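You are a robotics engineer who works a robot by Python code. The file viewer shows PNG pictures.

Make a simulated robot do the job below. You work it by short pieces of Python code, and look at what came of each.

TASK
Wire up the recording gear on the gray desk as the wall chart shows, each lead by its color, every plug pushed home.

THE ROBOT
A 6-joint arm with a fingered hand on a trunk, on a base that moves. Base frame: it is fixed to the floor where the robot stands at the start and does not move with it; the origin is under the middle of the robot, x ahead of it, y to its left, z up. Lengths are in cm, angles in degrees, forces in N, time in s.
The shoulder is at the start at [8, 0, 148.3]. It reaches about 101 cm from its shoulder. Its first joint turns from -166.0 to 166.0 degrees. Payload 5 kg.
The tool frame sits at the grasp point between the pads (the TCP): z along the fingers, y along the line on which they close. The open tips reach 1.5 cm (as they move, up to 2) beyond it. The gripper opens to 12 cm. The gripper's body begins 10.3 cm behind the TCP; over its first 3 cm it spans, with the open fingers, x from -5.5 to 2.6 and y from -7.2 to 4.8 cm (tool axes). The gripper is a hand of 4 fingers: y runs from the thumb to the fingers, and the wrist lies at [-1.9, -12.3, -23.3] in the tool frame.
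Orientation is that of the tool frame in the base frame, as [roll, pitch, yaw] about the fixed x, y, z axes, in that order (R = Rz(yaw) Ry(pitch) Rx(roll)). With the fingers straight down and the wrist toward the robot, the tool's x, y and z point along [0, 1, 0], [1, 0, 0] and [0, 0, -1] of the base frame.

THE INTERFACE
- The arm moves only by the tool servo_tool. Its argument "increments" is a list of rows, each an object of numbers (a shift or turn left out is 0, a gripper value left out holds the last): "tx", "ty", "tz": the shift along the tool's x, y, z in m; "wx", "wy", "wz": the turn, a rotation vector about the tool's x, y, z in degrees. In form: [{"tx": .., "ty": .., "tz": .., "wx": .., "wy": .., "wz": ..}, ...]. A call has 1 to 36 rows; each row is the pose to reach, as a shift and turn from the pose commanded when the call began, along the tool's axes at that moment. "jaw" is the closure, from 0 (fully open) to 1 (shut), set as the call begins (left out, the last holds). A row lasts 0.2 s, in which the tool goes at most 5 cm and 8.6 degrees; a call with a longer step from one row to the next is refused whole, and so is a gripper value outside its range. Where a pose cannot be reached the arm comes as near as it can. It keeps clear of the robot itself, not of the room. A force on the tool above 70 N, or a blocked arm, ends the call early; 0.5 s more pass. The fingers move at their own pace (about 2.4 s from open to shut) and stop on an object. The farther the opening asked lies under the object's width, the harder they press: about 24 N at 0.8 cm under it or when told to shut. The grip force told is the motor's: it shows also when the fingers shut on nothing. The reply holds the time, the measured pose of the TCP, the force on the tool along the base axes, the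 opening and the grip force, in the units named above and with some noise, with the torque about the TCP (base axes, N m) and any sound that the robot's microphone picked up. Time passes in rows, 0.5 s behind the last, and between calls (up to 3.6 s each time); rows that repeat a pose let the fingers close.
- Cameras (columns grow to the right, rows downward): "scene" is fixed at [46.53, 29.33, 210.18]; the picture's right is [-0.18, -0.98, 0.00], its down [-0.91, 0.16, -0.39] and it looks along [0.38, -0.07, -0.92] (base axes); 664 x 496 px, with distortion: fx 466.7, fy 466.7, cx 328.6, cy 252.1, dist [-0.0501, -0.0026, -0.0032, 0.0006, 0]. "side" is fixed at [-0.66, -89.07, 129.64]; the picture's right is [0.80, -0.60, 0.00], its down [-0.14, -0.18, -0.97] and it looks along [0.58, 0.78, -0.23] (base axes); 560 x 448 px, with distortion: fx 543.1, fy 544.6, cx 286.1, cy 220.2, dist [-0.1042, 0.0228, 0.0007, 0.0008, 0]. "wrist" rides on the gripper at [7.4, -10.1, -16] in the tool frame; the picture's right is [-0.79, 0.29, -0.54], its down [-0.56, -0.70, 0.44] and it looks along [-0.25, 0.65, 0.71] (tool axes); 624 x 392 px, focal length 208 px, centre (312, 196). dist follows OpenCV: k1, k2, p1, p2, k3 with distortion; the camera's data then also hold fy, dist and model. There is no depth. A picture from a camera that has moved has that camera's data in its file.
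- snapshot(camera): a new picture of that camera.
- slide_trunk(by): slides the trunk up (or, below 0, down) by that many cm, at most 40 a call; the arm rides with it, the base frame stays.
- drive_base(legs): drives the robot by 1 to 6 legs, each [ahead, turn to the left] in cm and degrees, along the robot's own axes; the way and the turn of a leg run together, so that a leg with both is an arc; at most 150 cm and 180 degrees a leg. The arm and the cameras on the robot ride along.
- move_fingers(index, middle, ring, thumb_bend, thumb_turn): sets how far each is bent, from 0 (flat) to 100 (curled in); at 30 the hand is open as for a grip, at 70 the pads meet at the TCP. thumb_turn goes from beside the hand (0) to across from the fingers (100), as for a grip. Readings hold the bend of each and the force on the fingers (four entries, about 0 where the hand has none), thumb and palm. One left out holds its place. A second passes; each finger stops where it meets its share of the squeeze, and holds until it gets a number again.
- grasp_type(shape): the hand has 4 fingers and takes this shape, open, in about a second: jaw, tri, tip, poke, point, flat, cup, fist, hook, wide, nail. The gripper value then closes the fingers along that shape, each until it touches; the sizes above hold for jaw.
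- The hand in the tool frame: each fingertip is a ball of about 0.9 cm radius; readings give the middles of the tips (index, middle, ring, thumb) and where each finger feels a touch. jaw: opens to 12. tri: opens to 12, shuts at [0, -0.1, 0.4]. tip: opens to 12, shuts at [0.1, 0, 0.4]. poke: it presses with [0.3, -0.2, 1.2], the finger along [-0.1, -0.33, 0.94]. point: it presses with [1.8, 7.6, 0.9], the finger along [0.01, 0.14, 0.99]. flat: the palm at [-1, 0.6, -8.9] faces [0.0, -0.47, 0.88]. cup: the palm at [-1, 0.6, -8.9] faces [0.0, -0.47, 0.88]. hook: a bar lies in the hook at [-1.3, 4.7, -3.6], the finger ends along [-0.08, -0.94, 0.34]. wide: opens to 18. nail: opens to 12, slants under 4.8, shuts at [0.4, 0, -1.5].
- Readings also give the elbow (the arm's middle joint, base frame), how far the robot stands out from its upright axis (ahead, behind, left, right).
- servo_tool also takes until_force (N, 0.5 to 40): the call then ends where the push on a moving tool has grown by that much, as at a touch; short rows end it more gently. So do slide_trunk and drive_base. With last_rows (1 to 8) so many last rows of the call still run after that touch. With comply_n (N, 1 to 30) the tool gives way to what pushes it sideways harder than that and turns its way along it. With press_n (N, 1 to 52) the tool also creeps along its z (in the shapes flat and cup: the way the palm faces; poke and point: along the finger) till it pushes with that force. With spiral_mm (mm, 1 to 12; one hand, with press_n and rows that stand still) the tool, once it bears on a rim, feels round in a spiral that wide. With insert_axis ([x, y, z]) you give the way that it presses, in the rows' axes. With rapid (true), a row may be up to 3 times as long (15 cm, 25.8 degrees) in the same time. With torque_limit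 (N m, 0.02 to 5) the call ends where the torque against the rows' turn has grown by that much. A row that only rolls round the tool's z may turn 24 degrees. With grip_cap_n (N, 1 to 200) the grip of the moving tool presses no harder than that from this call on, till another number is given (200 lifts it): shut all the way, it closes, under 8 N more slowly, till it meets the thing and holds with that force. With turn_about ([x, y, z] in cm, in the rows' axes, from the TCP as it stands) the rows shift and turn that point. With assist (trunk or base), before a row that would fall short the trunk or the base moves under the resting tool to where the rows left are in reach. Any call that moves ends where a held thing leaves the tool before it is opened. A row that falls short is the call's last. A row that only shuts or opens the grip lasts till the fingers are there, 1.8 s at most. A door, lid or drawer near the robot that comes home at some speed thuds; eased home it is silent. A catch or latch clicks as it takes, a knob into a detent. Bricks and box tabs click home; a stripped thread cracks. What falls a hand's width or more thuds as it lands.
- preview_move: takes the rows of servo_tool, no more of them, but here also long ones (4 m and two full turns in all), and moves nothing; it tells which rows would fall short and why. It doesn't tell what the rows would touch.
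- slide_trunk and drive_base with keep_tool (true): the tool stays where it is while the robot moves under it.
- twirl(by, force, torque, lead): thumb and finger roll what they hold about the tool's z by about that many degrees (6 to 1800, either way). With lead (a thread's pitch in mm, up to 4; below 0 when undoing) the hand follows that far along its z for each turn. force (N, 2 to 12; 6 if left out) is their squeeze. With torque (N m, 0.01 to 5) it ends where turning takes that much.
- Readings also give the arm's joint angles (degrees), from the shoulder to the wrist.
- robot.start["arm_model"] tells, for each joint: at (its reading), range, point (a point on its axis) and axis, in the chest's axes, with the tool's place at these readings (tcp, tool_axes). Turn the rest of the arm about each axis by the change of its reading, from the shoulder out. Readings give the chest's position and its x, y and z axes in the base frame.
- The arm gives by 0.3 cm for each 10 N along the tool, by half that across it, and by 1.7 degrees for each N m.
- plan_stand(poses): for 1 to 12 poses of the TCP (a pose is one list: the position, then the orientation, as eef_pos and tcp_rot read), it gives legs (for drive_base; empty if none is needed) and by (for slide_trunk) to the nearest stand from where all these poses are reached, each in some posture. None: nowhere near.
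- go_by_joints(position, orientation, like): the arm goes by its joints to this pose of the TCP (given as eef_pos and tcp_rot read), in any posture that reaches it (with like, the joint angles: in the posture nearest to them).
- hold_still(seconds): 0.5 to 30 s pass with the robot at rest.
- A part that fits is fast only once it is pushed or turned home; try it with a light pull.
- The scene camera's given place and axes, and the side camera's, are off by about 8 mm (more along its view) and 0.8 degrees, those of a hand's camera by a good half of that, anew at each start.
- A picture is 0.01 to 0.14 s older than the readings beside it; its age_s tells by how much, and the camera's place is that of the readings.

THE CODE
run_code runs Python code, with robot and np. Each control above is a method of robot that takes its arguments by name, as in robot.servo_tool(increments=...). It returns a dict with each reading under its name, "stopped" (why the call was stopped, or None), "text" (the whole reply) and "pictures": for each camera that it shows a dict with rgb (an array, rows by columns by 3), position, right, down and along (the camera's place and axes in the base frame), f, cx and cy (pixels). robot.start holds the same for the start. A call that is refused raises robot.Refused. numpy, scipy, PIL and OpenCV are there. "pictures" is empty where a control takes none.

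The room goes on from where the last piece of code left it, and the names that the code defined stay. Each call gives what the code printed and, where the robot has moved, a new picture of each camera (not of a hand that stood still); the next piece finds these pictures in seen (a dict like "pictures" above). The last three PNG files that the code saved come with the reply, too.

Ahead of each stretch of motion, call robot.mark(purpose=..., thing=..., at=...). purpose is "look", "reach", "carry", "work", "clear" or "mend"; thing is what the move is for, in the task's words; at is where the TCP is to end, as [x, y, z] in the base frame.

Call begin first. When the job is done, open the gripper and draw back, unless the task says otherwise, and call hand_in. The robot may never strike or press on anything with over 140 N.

Request:
begin()

```text
The code runs in /workdir/runs/start0.
time_s: 0.0
eef_pos: [60.8, -22.91, 109.32]
tcp_rot: [-180.0, 0.0, 90.0]
ft_force: [0.5, 0.1, 1.1]
wrist_torque: [0.01, -0.02, 0.0]
gripper_width: 11.95
gripper_force: 0.1
shape: jaw
bend: [30.0, 30.0, 30.0, 30.0, 97.0]
finger forces: [0.0, 0.0, 0.0, 0.0, 0.2, 0.0]
fingertips: [[0.87, 6.78, 0.45], [-1.41, 6.88, 0.5], [-3.57, 6.91, 0.04], [-0.04, -6.98, 0.17]]
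joint angles: [31.6, 23.6, 0.0, 108.8, 18.6, -99.3, -23.0]
elbow: [24.65, -10.49, 112.49]
trunk travel left (down, up): [-76.2, 7.8]
robot x, y, heading: [0.07, 0.28, 0.2]
stands out: [70.0, 29.6, 33.8, 33.8]
chest position: [-0.02, -0.02, 148.34]
chest axes: [[1.0, 0.0, -0.0001], [0.0, 1.0, 0.0001], [0.0001, -0.0001, 1.0]]
at 0 s; pictures: scene, wrist, side
```

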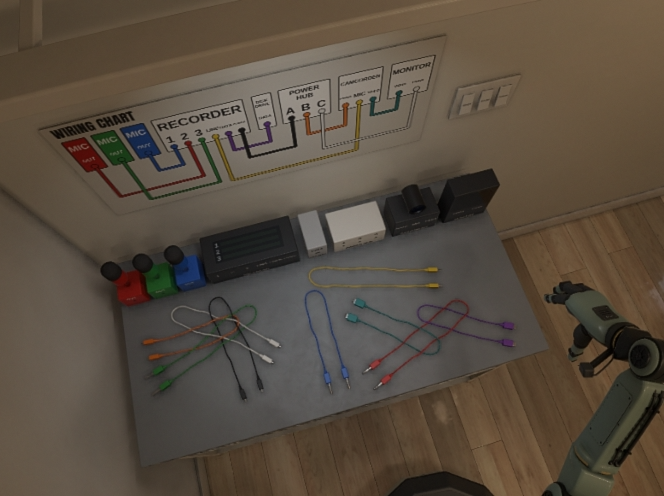

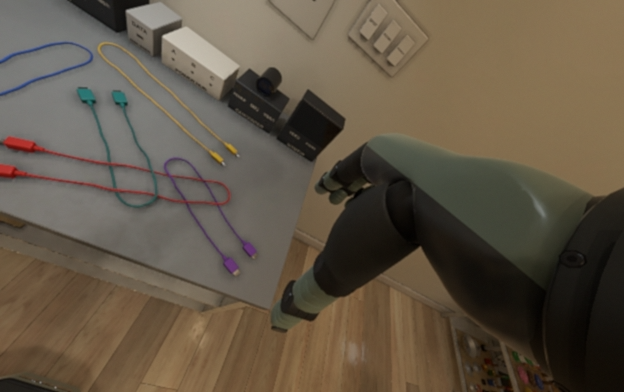

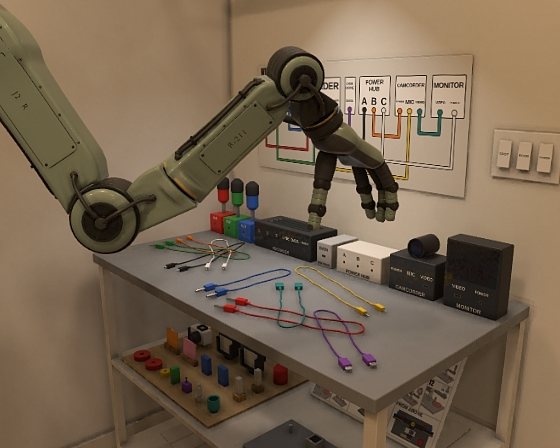

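```python
import cv2, numpy as np, json, os
from PIL import Image
print(os.getcwd())
print(robot.start.keys())
for k,v in robot.start.items():
    if k!='pictures': print(k, v)
for c,p in robot.start['pictures'].items():
    print(c, {k:(v if k!='rgb' else v.shape) for k,v in p.items()})
def save(img,name,box=None,s=1,gain=1.0):
    if box is not None:
        x0,y0,x1,y1=box; img=img[y0:y1,x0:x1]
    im=cv2.resize(np.clip(img.astype(np.float32)*gain,0,255).astype(np.uint8),None,fx=s,fy=s,interpolation=cv2.INTER_CUBIC)
    Image.fromarray(im).save(name)
P0=robot.start['pictures']
save(P0['scene']['rgb'],'a.png',(30,20,460,230),3.5,1.4)
save(P0['scene']['rgb'],'b.png',(90,160,560,440),3.2,1.4)
save(P0['side']['rgb'],'c.png',(130,160,540,390),3.6,1.4)
```

```text
/workdir/runs/start0
dict_keys(['stopped', 'text', 'time_s', 'eef_pos', 'tcp_rot', 'ft_force', 'wrist_torque', 'gripper_width', 'gripper_force', 'shape', 'bend', 'finger forces', 'fingertips', 'joint angles', 'elbow', 'trunk travel left (down, up)', 'robot x, y, heading', 'stands out', 'chest position', 'chest axes', 'pictures', 'arm_model'])
stopped None
text time_s: 0.0
eef_pos: [60.8, -22.91, 109.32]
tcp_rot: [-180.0, 0.0, 90.0]
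ft_force: [0.5, 0.1, 1.1]
wrist_torque: [0.01, -0.02, 0.0]
gripper_width: 11.95
gripper_force: 0.1
shape: jaw
bend: [30.0, 30.0, 30.0, 30.0, 97.0]
finger forces: [0.0, 0.0, 0.0, 0.0, 0.2, 0.0]
fingertips: [[0.87, 6.78, 0.45], [-1.41, 6.88, 0.5], [-3.57, 6.91, 0.04], [-0.04, -6.98, 0.17]]
joint angles: [31.6, 23.6, 0.0, 108.8, 18.6, -99.3, -23.0]
elbow: [24.65, -10.49, 112.49]
trunk travel left (down, up): [-76.2, 7.8]
robot x, y, heading: [0.07, 0.28, 0.2]
stands out: [70.0, 29.6, 33.8, 33.8]
chest position: [-0.02, -0.02, 148.34]
chest axes: [[1.0, 0.0, -0.0001], [0.0, 1.0, 0.0001], [0.0001, -0.0001, 1.0]]
time_s 0.0
eef_pos [60.8, -22.91, 109.32]
tcp_rot [-180.0, 0.0, 90.0]
ft_force [0.5, 0.1, 1.1]
wrist_torque [0.01, -0.02, 0.0]
gripper_width 11.95
gripper_force 0.1
shape jaw
bend [30.0, 30.0, 30.0, 30.0, 97.0]
finger forces [0.0, 0.0, 0.0, 0.0, 0.2, 0.0]
fingertips [[0.87, 6.78, 0.45], [-1.41, 6.88, 0.5], [-3.57, 6.91, 0.04], [-0.04, -6.98, 0.17]]
joint angles [31.6, 23.6, 0.0, 108.8, 18.6, -99.3, -23.0]
elbow [24.65, -10.49, 112.49]
trunk travel left (down, up) [-76.2, 7.8]
robot x, y, heading [0.07, 0.28, 0.2]
stands out [70.0, 29.6, 33.8, 33.8]
chest position [-0.02, -0.02, 148.34]
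chest axes [[1.0, 0.0, -0.0001], [0.0, 1.0, 0.0001], [0.0001, -0.0001, 1.0]]
arm_model {'at': [31.58, 23.64, 0.0, 108.84, 18.61, -99.28, -23.03], 'range': [[-164.0, 164.0], [-66.0, 124.0], [0.0, 0.0], [2.0, 147.0], [-164.0, 164.0], [-115.0, 115.0], [-172.0, 172.0]], 'point': [[7.99, 0.01, 10.51], [7.99, 0.01, 0.01], [12.16, -2.55, -11.18], [24.92, -10.4, -35.73], [33.98, -15.96, -31.24], [48.5, -24.89, -15.63], [52.71, -24.89, -21.22]], 'axis': [[0.0001, -0.0001, -1.0], [-0.5236, -0.852, 0.0], [0.0, 0.0, 0.0], [-0.5236, -0.852, 0.0], [0.6283, -0.3861, 0.6754], [-0.3125, -0.9203, -0.2354], [0.6018, -0.0001, -0.7986]], 'slides': [False, False, False, False, False, False, False], 'tcp': [60.79, -22.95, -38.93], 'tool_axes': [[0.0001, 1.0, -0.0001], [1.0, -0.0001, 0.0], [0.0, -0.0001, -1.0]]}
scene {'position': array([ 46.53,  29.33, 210.18]), 'right': array([-0.1774, -0.9841,  0.    ]), 'down': array([-0.9079,  0.1636, -0.3859]), 'along': array([ 0.3798, -0.0685, -0.9225]), 'f': 466.7, 'cx': 328.6, 'cy': 252.1, 'fy': 466.7, 'dist': array([-0.0501, -0.0026, -0.0032,  0.0006,  0.    ]), 'model': 'radial', 'age_s': 0.058, 'rgb': (496, 664, 3)}
wrist {'position': array([ 50.63, -15.48, 125.35]), 'right': array([ 0.2866, -0.7892,  0.543 ]), 'down': array([-0.7011, -0.5591, -0.4425]), 'along': array([ 0.6529, -0.2538, -0.7136]), 'f': 208.2, 'cx': 312.0, 'cy': 196.0, 'age_s': 0.042, 'rgb': (392, 624, 3)}
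side {'position': array([ -0.66, -89.07, 129.64]), 'right': array([ 0.7996, -0.6005,  0.    ]), 'down': array([-0.1361, -0.1812, -0.974 ]), 'along': array([ 0.5849,  0.7788, -0.2266]), 'f': 543.1, 'cx': 286.1, 'cy': 220.2, 'fy': 544.6, 'dist': array([-0.1042,  0.0228,  0.0007,  0.0008,  0.    ]), 'model': 'radial', 'age_s': 0.051, 'rgb': (448, 560, 3)}
at 0 s; pictures: a.png, b.png, c.png
```

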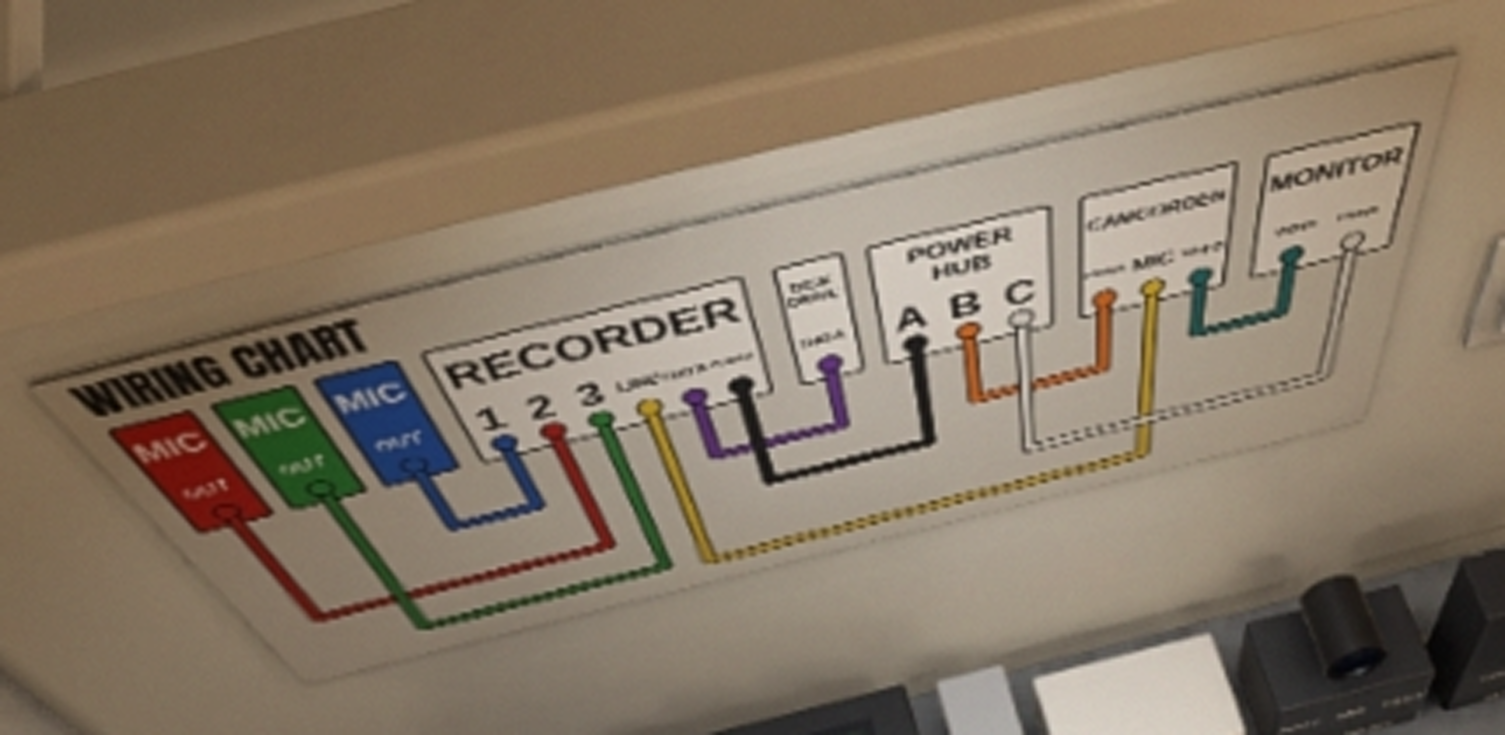

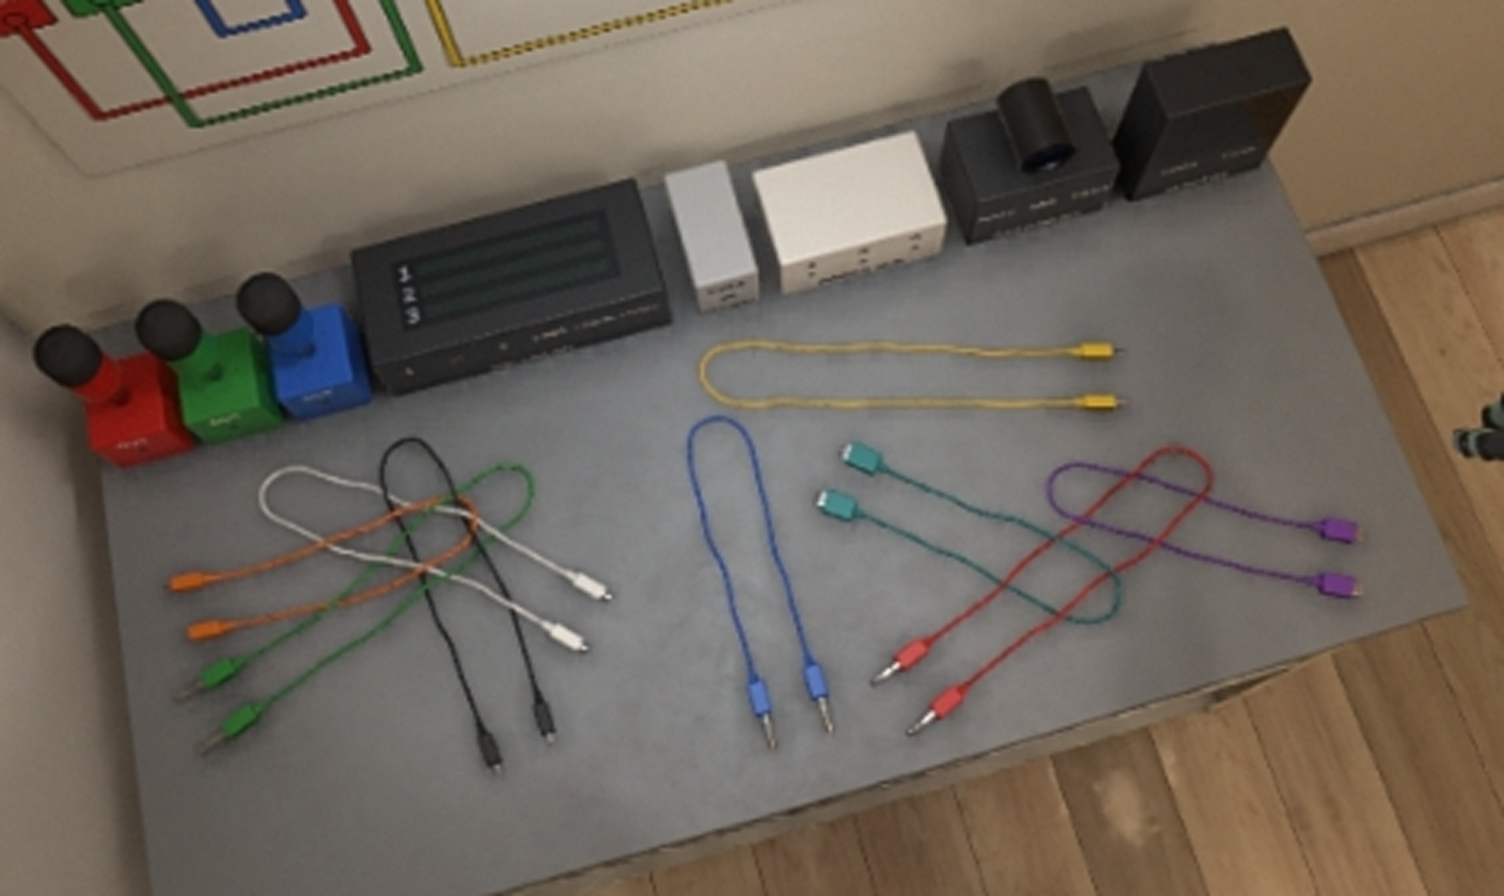

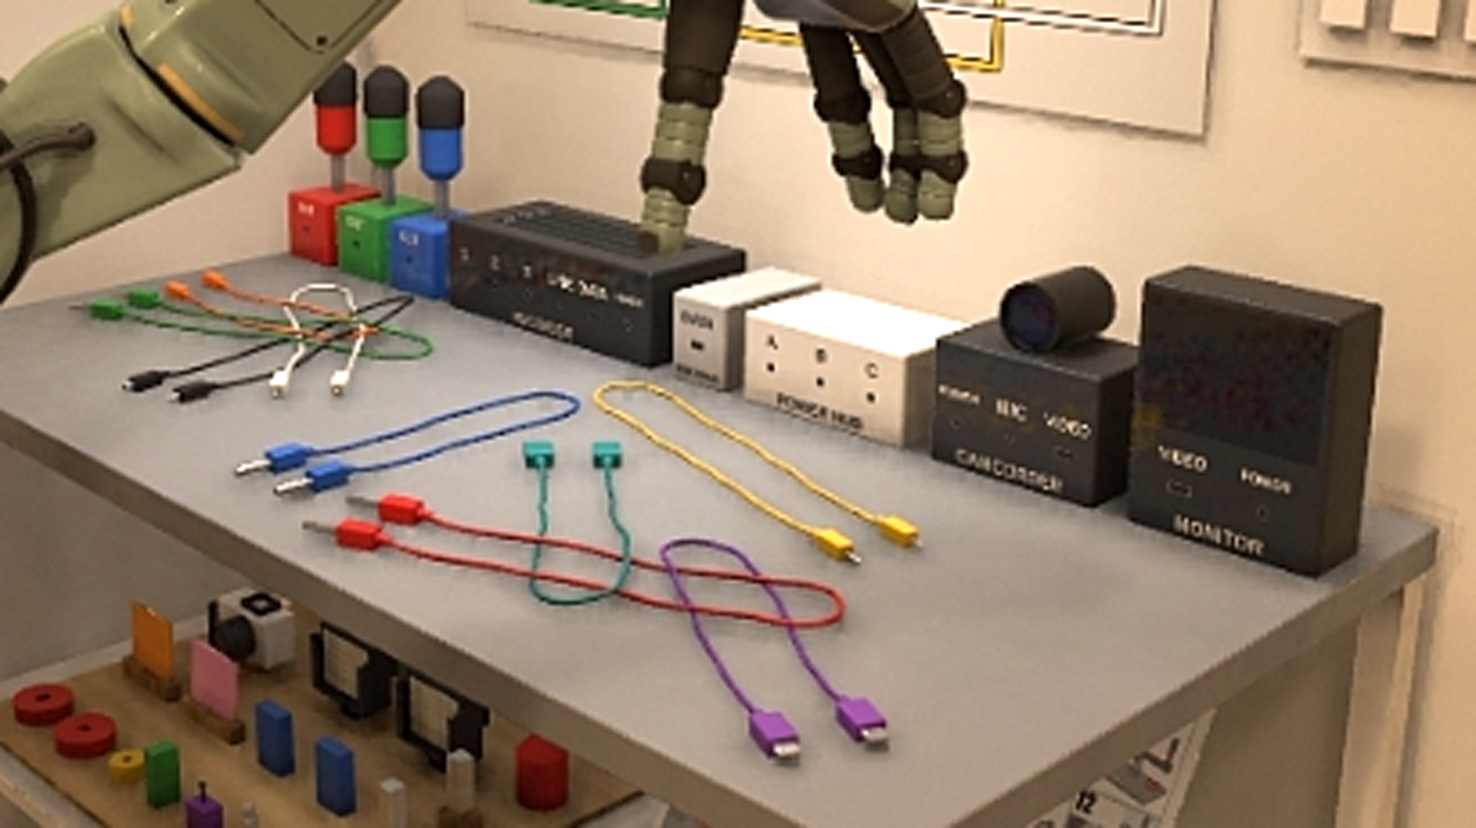

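```python
import time
def snap(cam,n=1):
    acc=None
    for i in range(n):
        r=robot.snapshot(camera=cam)
        p=r['pictures'][cam]
        acc=p['rgb'].astype(np.float32) if acc is None else acc+p['rgb']
    q=dict(p); q['rgb']=acc/n; q['r']={k:v for k,v in r.items() if k!='pictures'}
    return q
t=time.time()
S0=snap('scene',12); print(time.time()-t)
D0=snap('side',12); W0=snap('wrist',12); print(time.time()-t)
print(W0['r']['text'])
save(D0['rgb'],'a.png',(200,195,400,295),7.5,1.5)
save(D0['rgb'],'b.png',(330,215,530,335),7.5,1.5)
save(W0['rgb'],'c.png',(0,0,360,300),4,1.5)
```

```text
6.654388904571533
15.647385835647583
taken
at 0 s; pictures: a.png, b.png, c.png
```

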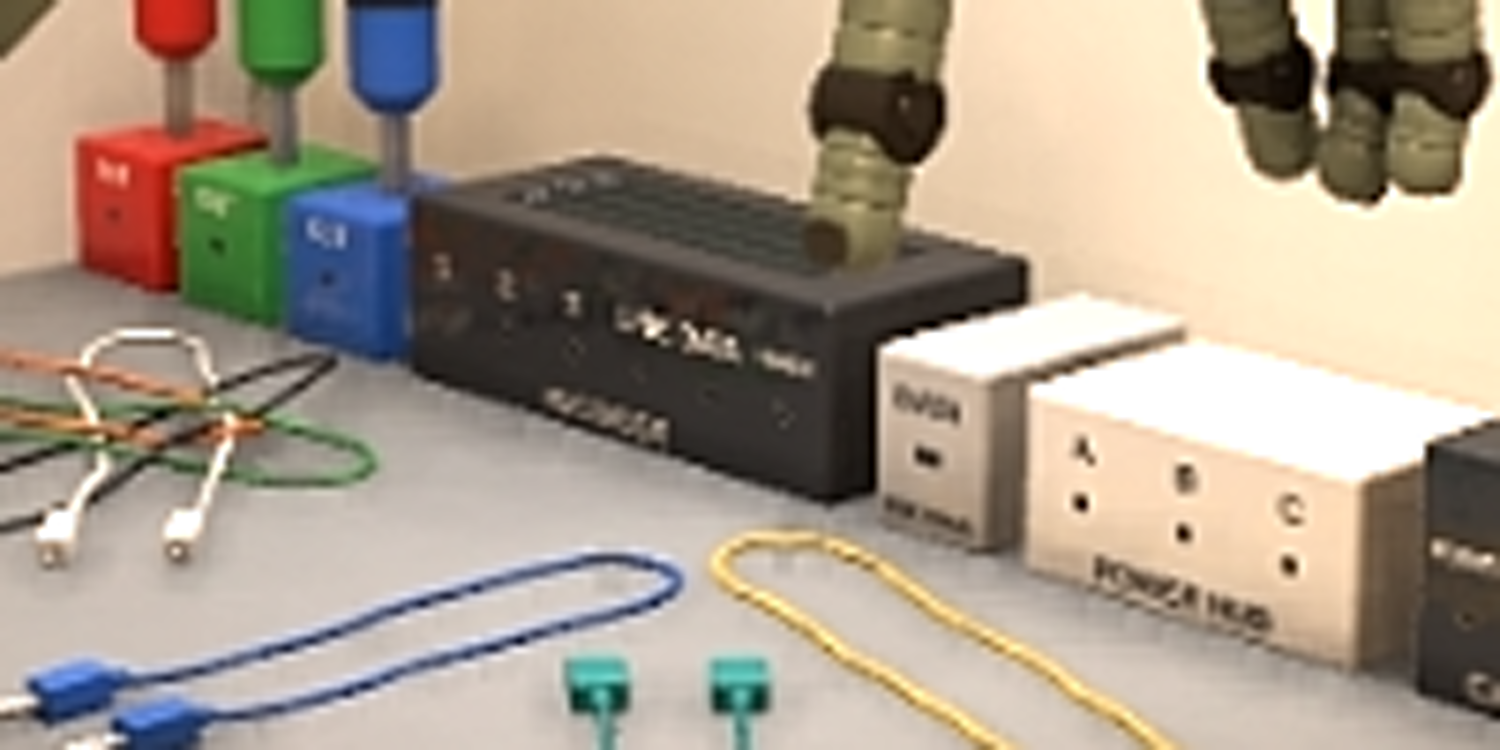

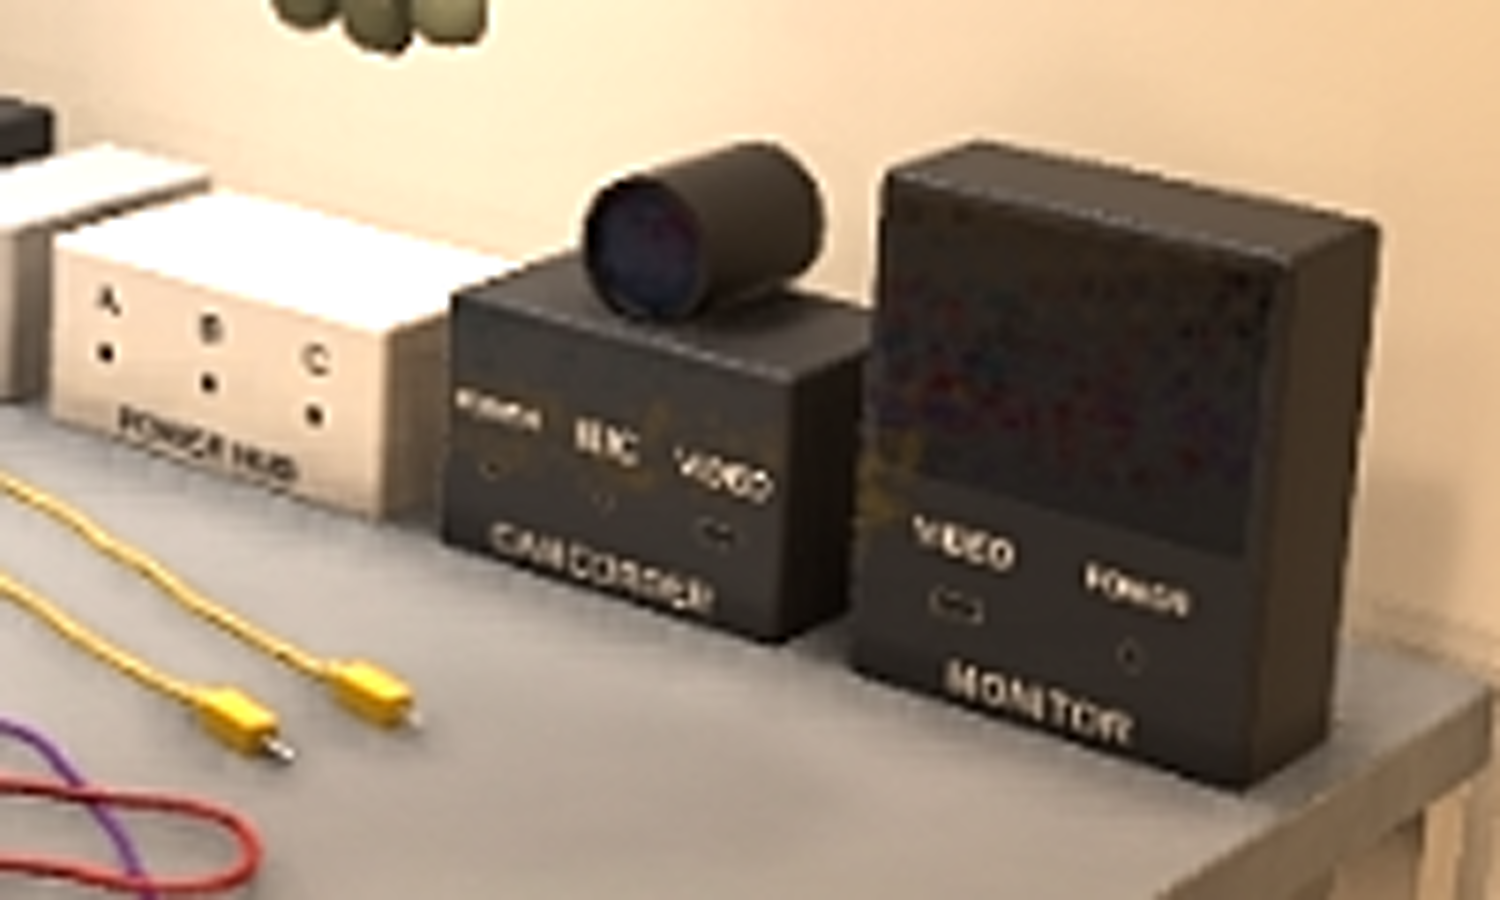

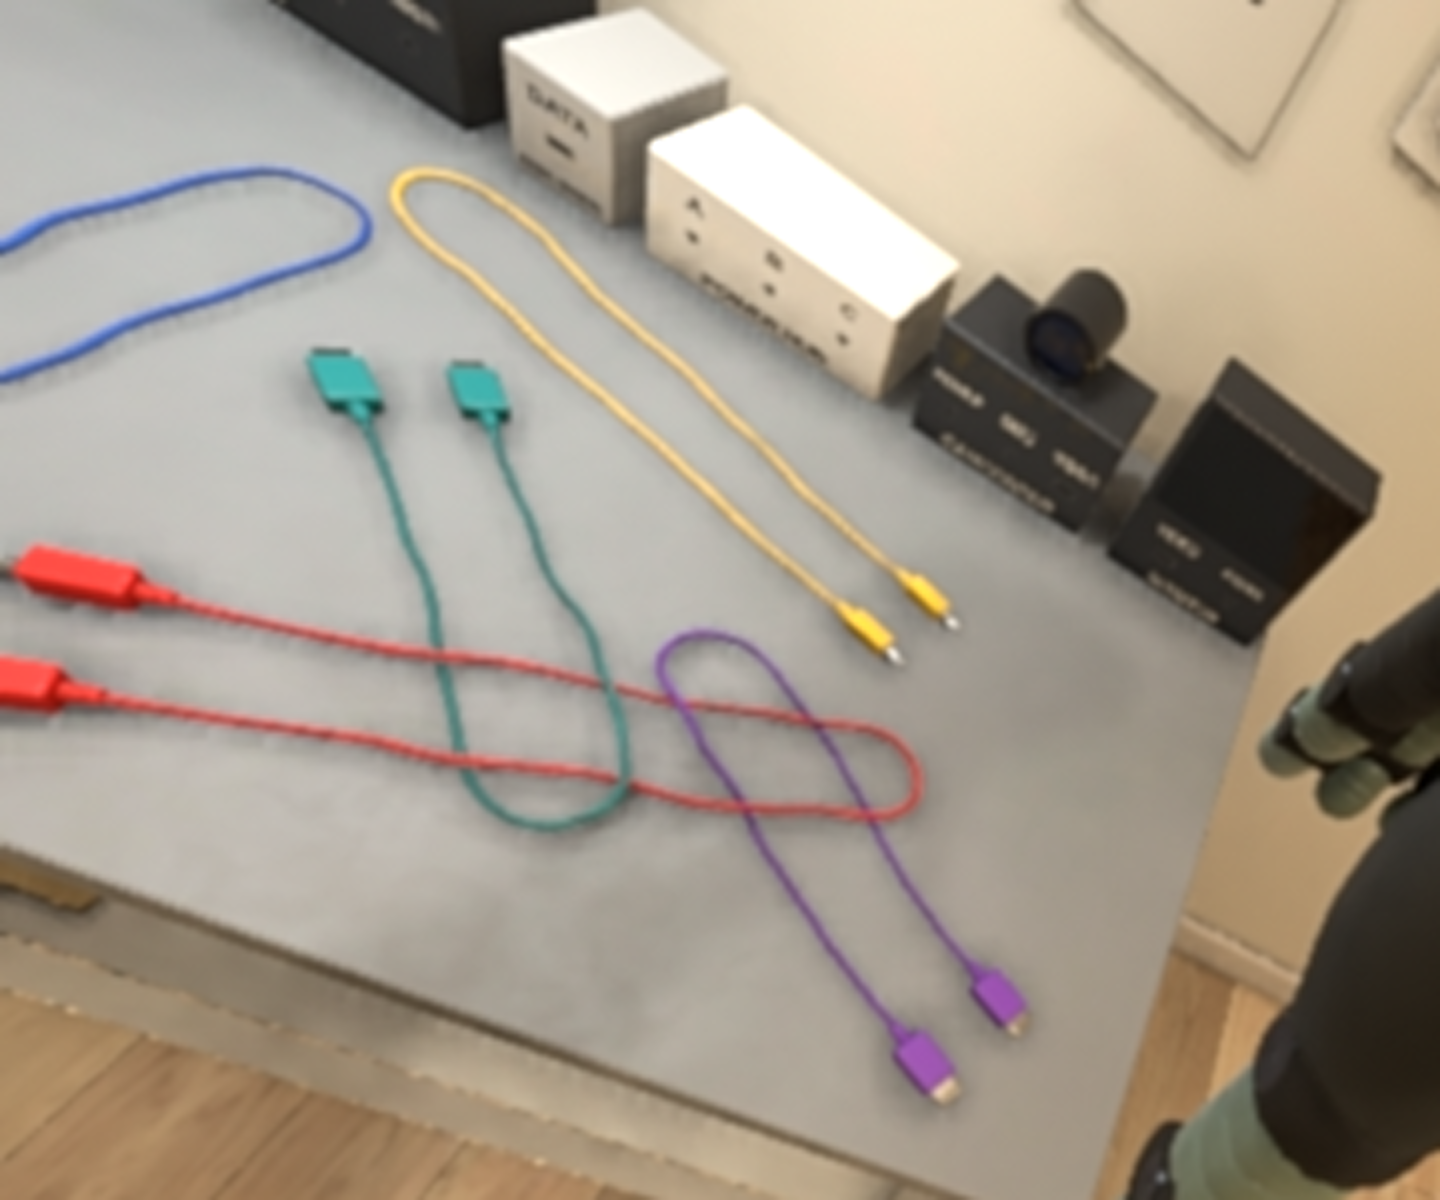

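```python
from scipy.spatial.transform import Rotation as Rot
from scipy.optimize import least_squares
def camR(c): 
    M=np.array([c['right'],c['down'],c['along']],float); u,s,vt=np.linalg.svd(M); return u@vt
def proj(c,P):
    P=np.atleast_2d(np.array(P,float)); q=(P-c['position'])@camR(c).T
    x=q[:,0]/q[:,2]; y=q[:,1]/q[:,2]
    if 'dist' in c:
        k1,k2,p1,p2,k3=c['dist']; r2=x*x+y*y; g=1+k1*r2+k2*r2**2+k3*r2**3
        x,y=x*g+2*p1*x*y+p2*(r2+2*x*x), y*g+p1*(r2+2*y*y)+2*p2*x*y
    return np.stack([c['f']*x+c['cx'],c.get('fy',c['f'])*y+c['cy']],1)
def ray(c,uv):
    uv=np.atleast_2d(np.array(uv,float))
    K=np.array([[c['f'],0,c['cx']],[0,c.get('fy',c['f']),c['cy']],[0,0,1.]])
    n=cv2.undistortPointsIter(uv.reshape(-1,1,2),K,np.array(c.get('dist',np.zeros(5)),float),None,None,(3,30,1e-9)).reshape(-1,2)
    d=np.c_[n,np.ones(len(n))]@camR(c); return d/np.linalg.norm(d,axis=1,keepdims=True)
def onplane(c,uv,z,ax=2):
    d=ray(c,uv); t=(z-c['position'][ax])/d[:,ax]; return c['position']+d*t[:,None]
def tri(obs):
    A=np.zeros((3,3));b=np.zeros(3)
    for c,uv in obs:
        d=ray(c,uv)[0]; M=np.eye(3)-np.outer(d,d); A+=M; b+=M@c['position']
    P=np.linalg.solve(A,b)
    return P,[np.round(proj(c,P)[0]-np.array(uv),1) for c,uv in obs]
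def view(c,name,box,s,gain=1.0,gamma=1.0,pts=None,step=10,ret=False):
    img=c['rgb'] if isinstance(c,dict) else c
    x0,y0,x1,y1=[int(v) for v in box]; x0=max(x0,0);y0=max(y0,0);x1=min(x1,img.shape[1]);y1=min(y1,img.shape[0])
    im=np.clip(255*(np.clip(img[y0:y1,x0:x1].astype(np.float32)*gain,0,255)/255)**gamma,0,255)
    im=np.ascontiguousarray(np.clip(cv2.resize(im,None,fx=s,fy=s,interpolation=cv2.INTER_CUBIC),0,255).astype(np.uint8))
    f=lambda u,v:(int(round((u-x0+.5)*s-.5)),int(round((v-y0+.5)*s-.5)))
    if step:
        for u in range((x0//step+1)*step,x1,step):
            a=f(u,y0)[0]; cv2.line(im,(a,0),(a,7),(255,255,0),1); cv2.putText(im,str(u),(a-12,19),0,.38,(255,255,0),1,cv2.LINE_AA)
        for v in range((y0//step+1)*step,y1,step):
            a=f(x0,v)[1]; cv2.line(im,(0,a),(7,a),(255,255,0),1); cv2.putText(im,str(v),(9,a+4),0,.38,(255,255,0),1,cv2.LINE_AA)
    if pts is not None:
        for p in pts:
            cv2.drawMarker(im,f(p[0],p[1]),(0,255,255),cv2.MARKER_CROSS,9,1)
    if ret: return im
    Image.fromarray(im).save(name)
view(S0,'a.png',(95,205,315,320),6,1.5,0.8)
view(S0,'b.png',(290,160,510,275),6,1.3,0.8)
```

```text
at 0 s; pictures: a.png, b.png
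```

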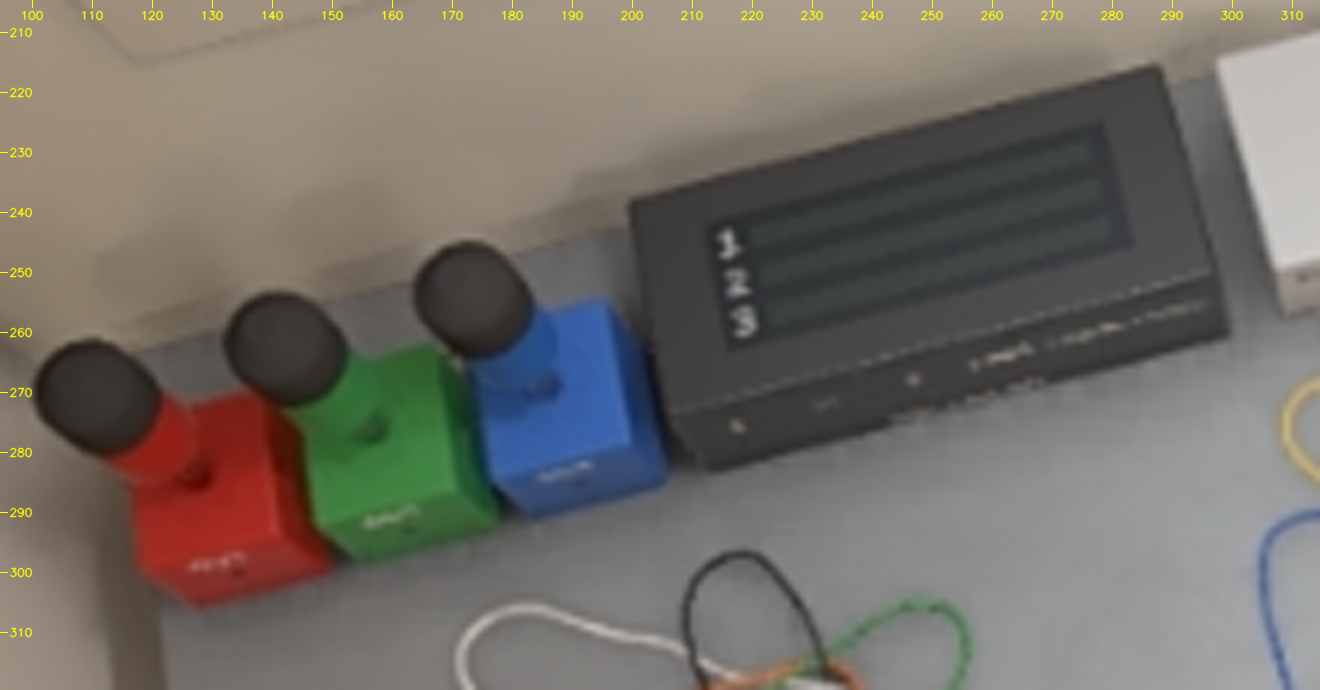

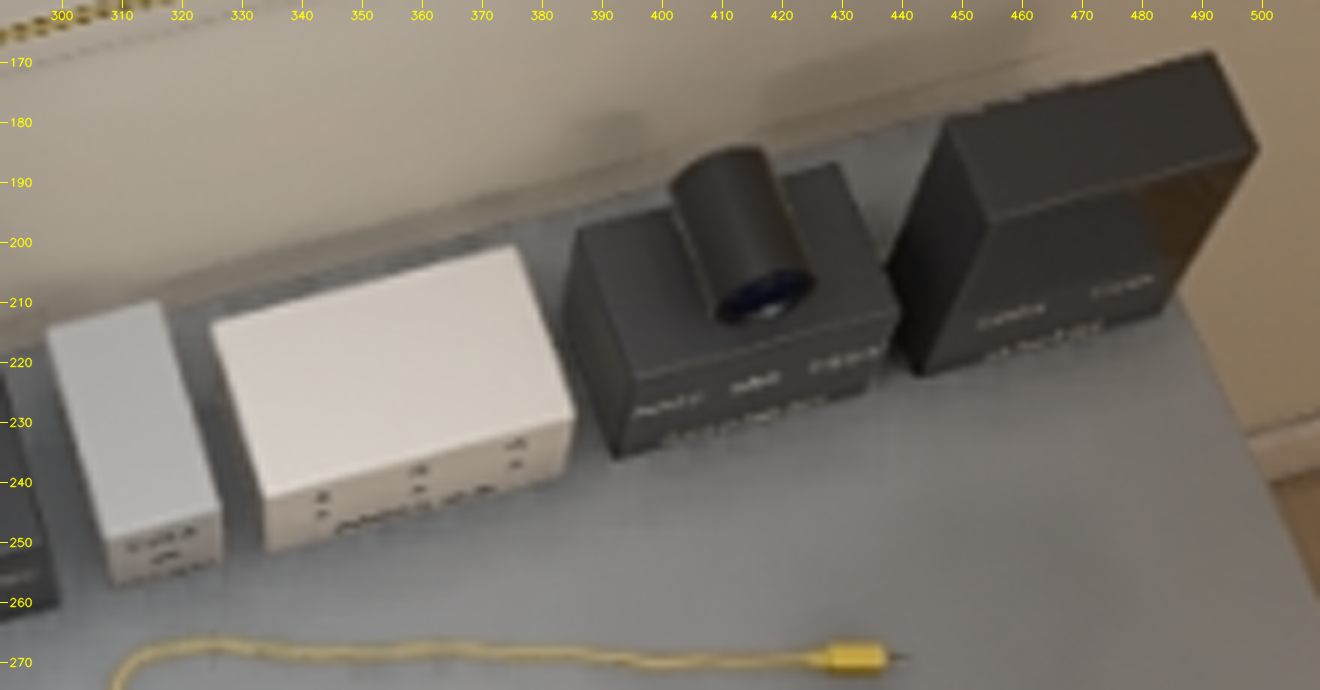

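```python
def px(X,Y,x0,y0,s): return np.array([x0+(X+.5)/s-.5,y0+(Y+.5)/s-.5])
sa=lambda X,Y:('S',px(X,Y,95,205,6)); sb=lambda X,Y:('S',px(X,Y,290,160,6))
da=lambda X,Y:('D',px(X,Y,200,195,7.5)); db=lambda X,Y:('D',px(X,Y,330,215,7.5)); wc=lambda X,Y:('W0',px(X,Y,0,0,4))
s2=lambda X,Y:('S',px(X,Y,90,160,3.2)); d2=lambda X,Y:('D',px(X,Y,130,160,3.6))
OBS={
'hubA':[sb(323,513),da(1080,502),wc(692,237)],
'hubB':[sb(419,488),da(1184,532),wc(768,289)],
'hubC':[sb(516,464),da(1290,565),wc(842,340)],
'disk':[sb(166,556),da(928,456),wc(560,147)],
'hubTFR':[sb(575,412),db(387,333),wc(895,320)],
'hubTFL':[sb(262,497),db(52,240),wc(648,146)],
'hubTBL':[sb(211,324),db(225,192),wc(745,104)],
'hubTBR':[sb(515,244),wc(960,264)],
'monTFR':[sb(1260,148),db(1290,265),wc(1372,512)],
'monTFL':[sb(992,222),db(885,175),wc(1212,397)],
'monTBR':[sb(1213,50),db(1382,222),wc(1381,478)],
'monTBL':[sb(946,120),db(975,141),wc(1232,358)],
'monBFR':[sb(1162,316),db(1243,792),wc(1247,645)],
'monBFL':[sb(920,378),db(850,668),wc(1108,550)],
'camBFL':[sb(615,460),db(442,541),wc(912,424)],
'camBFR':[sb(864,392),db(778,643),wc(1078,530)],
'recBFR':[sa(1230,335),da(830,503),wc(470,127)],
'recBFL':[sa(712,472),da(412,375)],
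'recTFR':[sa(1212,272),da(830,305)],
'micR':[sa(238,572),da(114,213)],'micG':[sa(408,528),da(217,245)],'micB':[sa(582,483),da(327,277)],
'yel1':[s2(1098,350),d2(898,530),wc(925,595)],'yel2':[s2(1100,401),d2(834,544),wc(868,628)],
'pur1':[s2(1338,530),d2(861,718),wc(999,997)],'pur2':[s2(1337,585),d2(774,734),wc(926,1064)],
'teal1':[s2(861,458),d2(607,455),wc(479,391)],'teal2':[s2(838,505),d2(539,455),wc(345,381)],
'red1':[s2(912,655),d2(401,509),wc(78,577)],'red2':[s2(947,703),d2(358,534)],
'blue1':[s2(817,681),d2(327,476)],'blue2':[s2(759,697),d2(286,457)],
'wh1':[s2(590,585),d2(342,379)],'wh2':[s2(566,637),d2(281,381)],
'bk1':[s2(544,718),d2(193,389)],'bk2':[s2(489,749),d2(147,380)],
'gr1':[s2(219,673),d2(143,298)],'gr2':[s2(241,721),d2(106,310)],
'or1':[s2(187,582),d2(214,280)],'or2':[s2(205,630),d2(178,290)],
}
CAMS={'S':S0,'D':D0,'W0':W0}
for k,o in OBS.items():
    P,e=tri([(CAMS[c],uv) for c,uv in o]); print(k,P.round(1),[list(x) for x in np.array(e).tolist()])
```

```text
hubA [98.5 16.4 85. ] [[-2.7, 3.6], [0.2, -2.0], [5.8, 2.7]]
hubB [99.  11.6 85. ] [[-3.0, 3.4], [-0.2, -2.1], [6.0, 2.7]]
hubC [99.5  6.7 84.9] [[-3.3, 3.4], [-0.2, -2.1], [5.7, 2.6]]
disk [97.7 24.1 85. ] [[-2.1, 3.2], [0.2, -1.8], [5.7, 2.7]]
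hubTFR [100.2   4.1  88.4] [[-3.7, 3.6], [-0.2, -2.0], [6.1, 2.7]]
hubTFL [98.4 19.3 88.6] [[-2.4, 3.3], [0.1, -1.7], [5.8, 2.7]]
hubTBL [107.9  20.1  88.7] [[-2.5, 3.0], [-0.5, -1.6], [5.5, 2.9]]
hubTBR [108.9   5.   89.7] [[-2.9, 3.7], [5.0, -0.2]]
monTFR [104.1 -27.8  97.5] [[-6.4, 2.7], [0.8, -2.1], [5.1, 2.7]]
monTFL [102.3 -14.6  97.5] [[-5.1, 3.2], [0.1, -1.4], [5.6, 2.0]]
monTBR [109.6 -27.5  97.5] [[-5.7, 2.8], [0.4, -0.7], [5.2, 1.4]]
monTBL [107.9 -14.   97.6] [[-4.9, 3.2], [0.2, -1.3], [5.1, 1.8]]
monBFR [103.8 -28.1  81.3] [[-5.7, 2.2], [0.3, -2.4], [4.5, 2.8]]
monBFL [102.3 -14.7  81.7] [[-5.1, 2.7], [0.2, -3.0], [4.8, 3.2]]
camBFL [100.4   1.3  81.7] [[-3.6, 2.9], [-0.1, -2.5], [5.0, 2.9]]
camBFR [102.1 -11.9  81.6] [[-4.4, 2.4], [-0.1, -2.6], [4.4, 3.0]]
recBFR [97.4 29.4 82. ] [[-2.0, 2.8], [0.4, -2.2], [5.3, 3.6]]
recBFL [95.2 55.  81.4] [[-0.8, 2.0], [1.8, -0.5]]
recTFR [97.9 29.4 89.5] [[-0.8, 2.0], [2.0, -0.7]]
micR [92.8 76.8 84.8] [[-0.8, 2.2], [1.8, -0.3]]
micG [93.6 68.8 84.7] [[-0.8, 2.1], [1.8, -0.4]]
micB [94.4 60.4 84.8] [[-0.8, 2.2], [1.9, -0.5]]
yel1 [87.7 -7.6 82.3] [[-4.8, 3.5], [0.3, -3.2], [6.4, 3.3]]
yel2 [82.9 -6.6 82.2] [[-4.6, 3.3], [0.4, -3.5], [6.6, 3.7]]
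pur1 [ 67.9 -24.1  81.7] [[-5.9, 2.7], [1.1, -2.8], [6.9, 3.4]]
pur2 [ 63.2 -22.5  81.7] [[-5.8, 2.8], [1.4, -3.0], [7.4, 3.6]]
teal1 [81.6 15.  82.2] [[-2.5, 2.9], [0.5, -3.0], [6.7, 4.1]]
teal2 [77.7 17.9 82.2] [[-2.4, 3.0], [0.7, -3.1], [7.6, 4.6]]
red1 [63.9 14.3 82.6] [[-2.6, 2.6], [1.1, -3.7], [10.1, 5.9]]
red2 [59.4 11.7 82. ] [[-0.7, 2.6], [3.0, -0.6]]
blue1 [63.2 22.  81.9] [[-0.7, 2.5], [2.7, -0.6]]
blue2 [62.8 27.1 81.9] [[-0.7, 2.5], [2.6, -0.5]]
wh1 [74.7 39.7 82.2] [[-0.6, 2.0], [2.0, -0.4]]
wh2 [70.7 42.3 82.1] [[-0.6, 2.0], [2.0, -0.4]]
bk1 [64.3 45.  81.9] [[-0.6, 2.1], [2.0, -0.3]]
bk2 [62.6 49.9 81.7] [[-0.6, 2.1], [2.0, -0.2]]
gr1 [72.6 71.9 82. ] [[-0.7, 2.3], [1.9, -0.2]]
gr2 [68.3 70.3 81.9] [[-0.8, 2.4], [2.0, -0.2]]
or1 [81.1 74.4 81.8] [[-0.7, 1.9], [1.6, -0.2]]
or2 [76.6 73.  81.9] [[-0.7, 2.0], [1.6, -0.2]]
at 0 s; pictures: none, as the robot has not moved
```

```python
def adj(c,p):
    q=dict(c); R=camR(c); dR=Rot.from_rotvec(np.radians(p[3:6])).as_matrix()
    q['position']=c['position']+p[:3]@R
    R2=dR@R; q['right'],q['down'],q['along']=R2; return q
names=list(OBS); X0=np.array([tri([(CAMS[c],uv) for c,uv in OBS[k]])[0] for k in names])
def res(p):
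    cs={'S':adj(S0,p[0:6]),'D':adj(D0,p[6:12]),'W0':adj(W0,p[12:18])}
    X=p[18:].reshape(-1,3); r=[]
    for i,k in enumerate(names):
        for c,uv in OBS[k]: r+=list((proj(cs[c],X[i])[0]-uv)/0.4)
    sg=np.array([.45,.45,.8,.5,.5,.5]*2+[.3,.3,.4,.35,.35,.35]); r+=list(p[:18]/sg)
    return np.array(r)
sol=least_squares(res,np.r_[np.zeros(18),X0.ravel()],loss='soft_l1')
print(sol.x[:18].reshape(3,6).round(2), np.sqrt(np.mean(sol.fun[:-18]**2))*.4)
S=adj(S0,sol.x[:6]); D=adj(D0,sol.x[6:12]); W=adj(W0,sol.x[12:18])
PT=dict(zip(names,sol.x[18:].reshape(-1,3)))
for k in names: print(k,PT[k].round(2))
view(S0,'a.png',(0,0,664,496),2.2,1.6,0.8,step=20)
view(D0,'b.png',(0,0,560,448),2.4,1.3,0.8,step=20)
```

```text
[[-0.42  0.26 -0.44  0.1   1.2  -0.44]
 [-0.02 -0.19  0.86  0.12  0.08 -0.27]
 [ 0.19  0.16  0.29 -0.05  0.05 -0.1 ]] 0.24808174565271413
hubA [100.08  18.58  83.4 ]
hubB [100.58  13.65  83.38]
hubC [100.99   8.63  83.35]
disk [99.38 26.51 83.34]
hubTFR [101.57   5.87  86.99]
hubTFL [100.    21.56  87.03]
hubTBL [109.68  22.38  87.21]
hubTBR [111.09   6.76  87.28]
monTFR [104.7  -26.79  96.5 ]
monTFL [103.21 -13.44  96.49]
monTBR [110.26 -26.41  96.51]
monTBL [108.82 -12.82  96.58]
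monBFR [104.64 -26.92  80.01]
monBFL [103.29 -13.39  80.17]
camBFL [101.79   3.04  80.1 ]
camBFR [103.25 -10.47  80.11]
recBFR [99.13 32.13 80.25]
recBFL [96.61 58.62 80.04]
recTFR [99.12 32.35 88.33]
micR [94.27 81.01 83.6 ]
micG [95.07 72.71 83.5 ]
micB [95.79 64.15 83.58]
yel1 [88.76 -5.99 80.65]
yel2 [83.96 -4.95 80.59]
pur1 [ 68.35 -22.82  80.55]
pur2 [ 63.61 -21.24  80.52]
teal1 [82.86 17.33 80.39]
teal2 [78.87 20.28 80.46]
red1 [64.63 16.64 80.86]
red2 [60.14 14.57 80.83]
blue1 [63.94 25.05 80.8 ]
blue2 [63.5  30.15 80.82]
wh1 [75.67 42.98 81.01]
wh2 [71.55 45.65 80.97]
bk1 [65.07 48.41 80.86]
bk2 [63.35 53.38 80.67]
gr1 [73.63 75.93 80.88]
gr2 [69.18 74.24 80.87]
or1 [82.27 78.5  80.65]
or2 [77.68 77.03 80.73]
at 0 s; pictures: a.png, b.png
```

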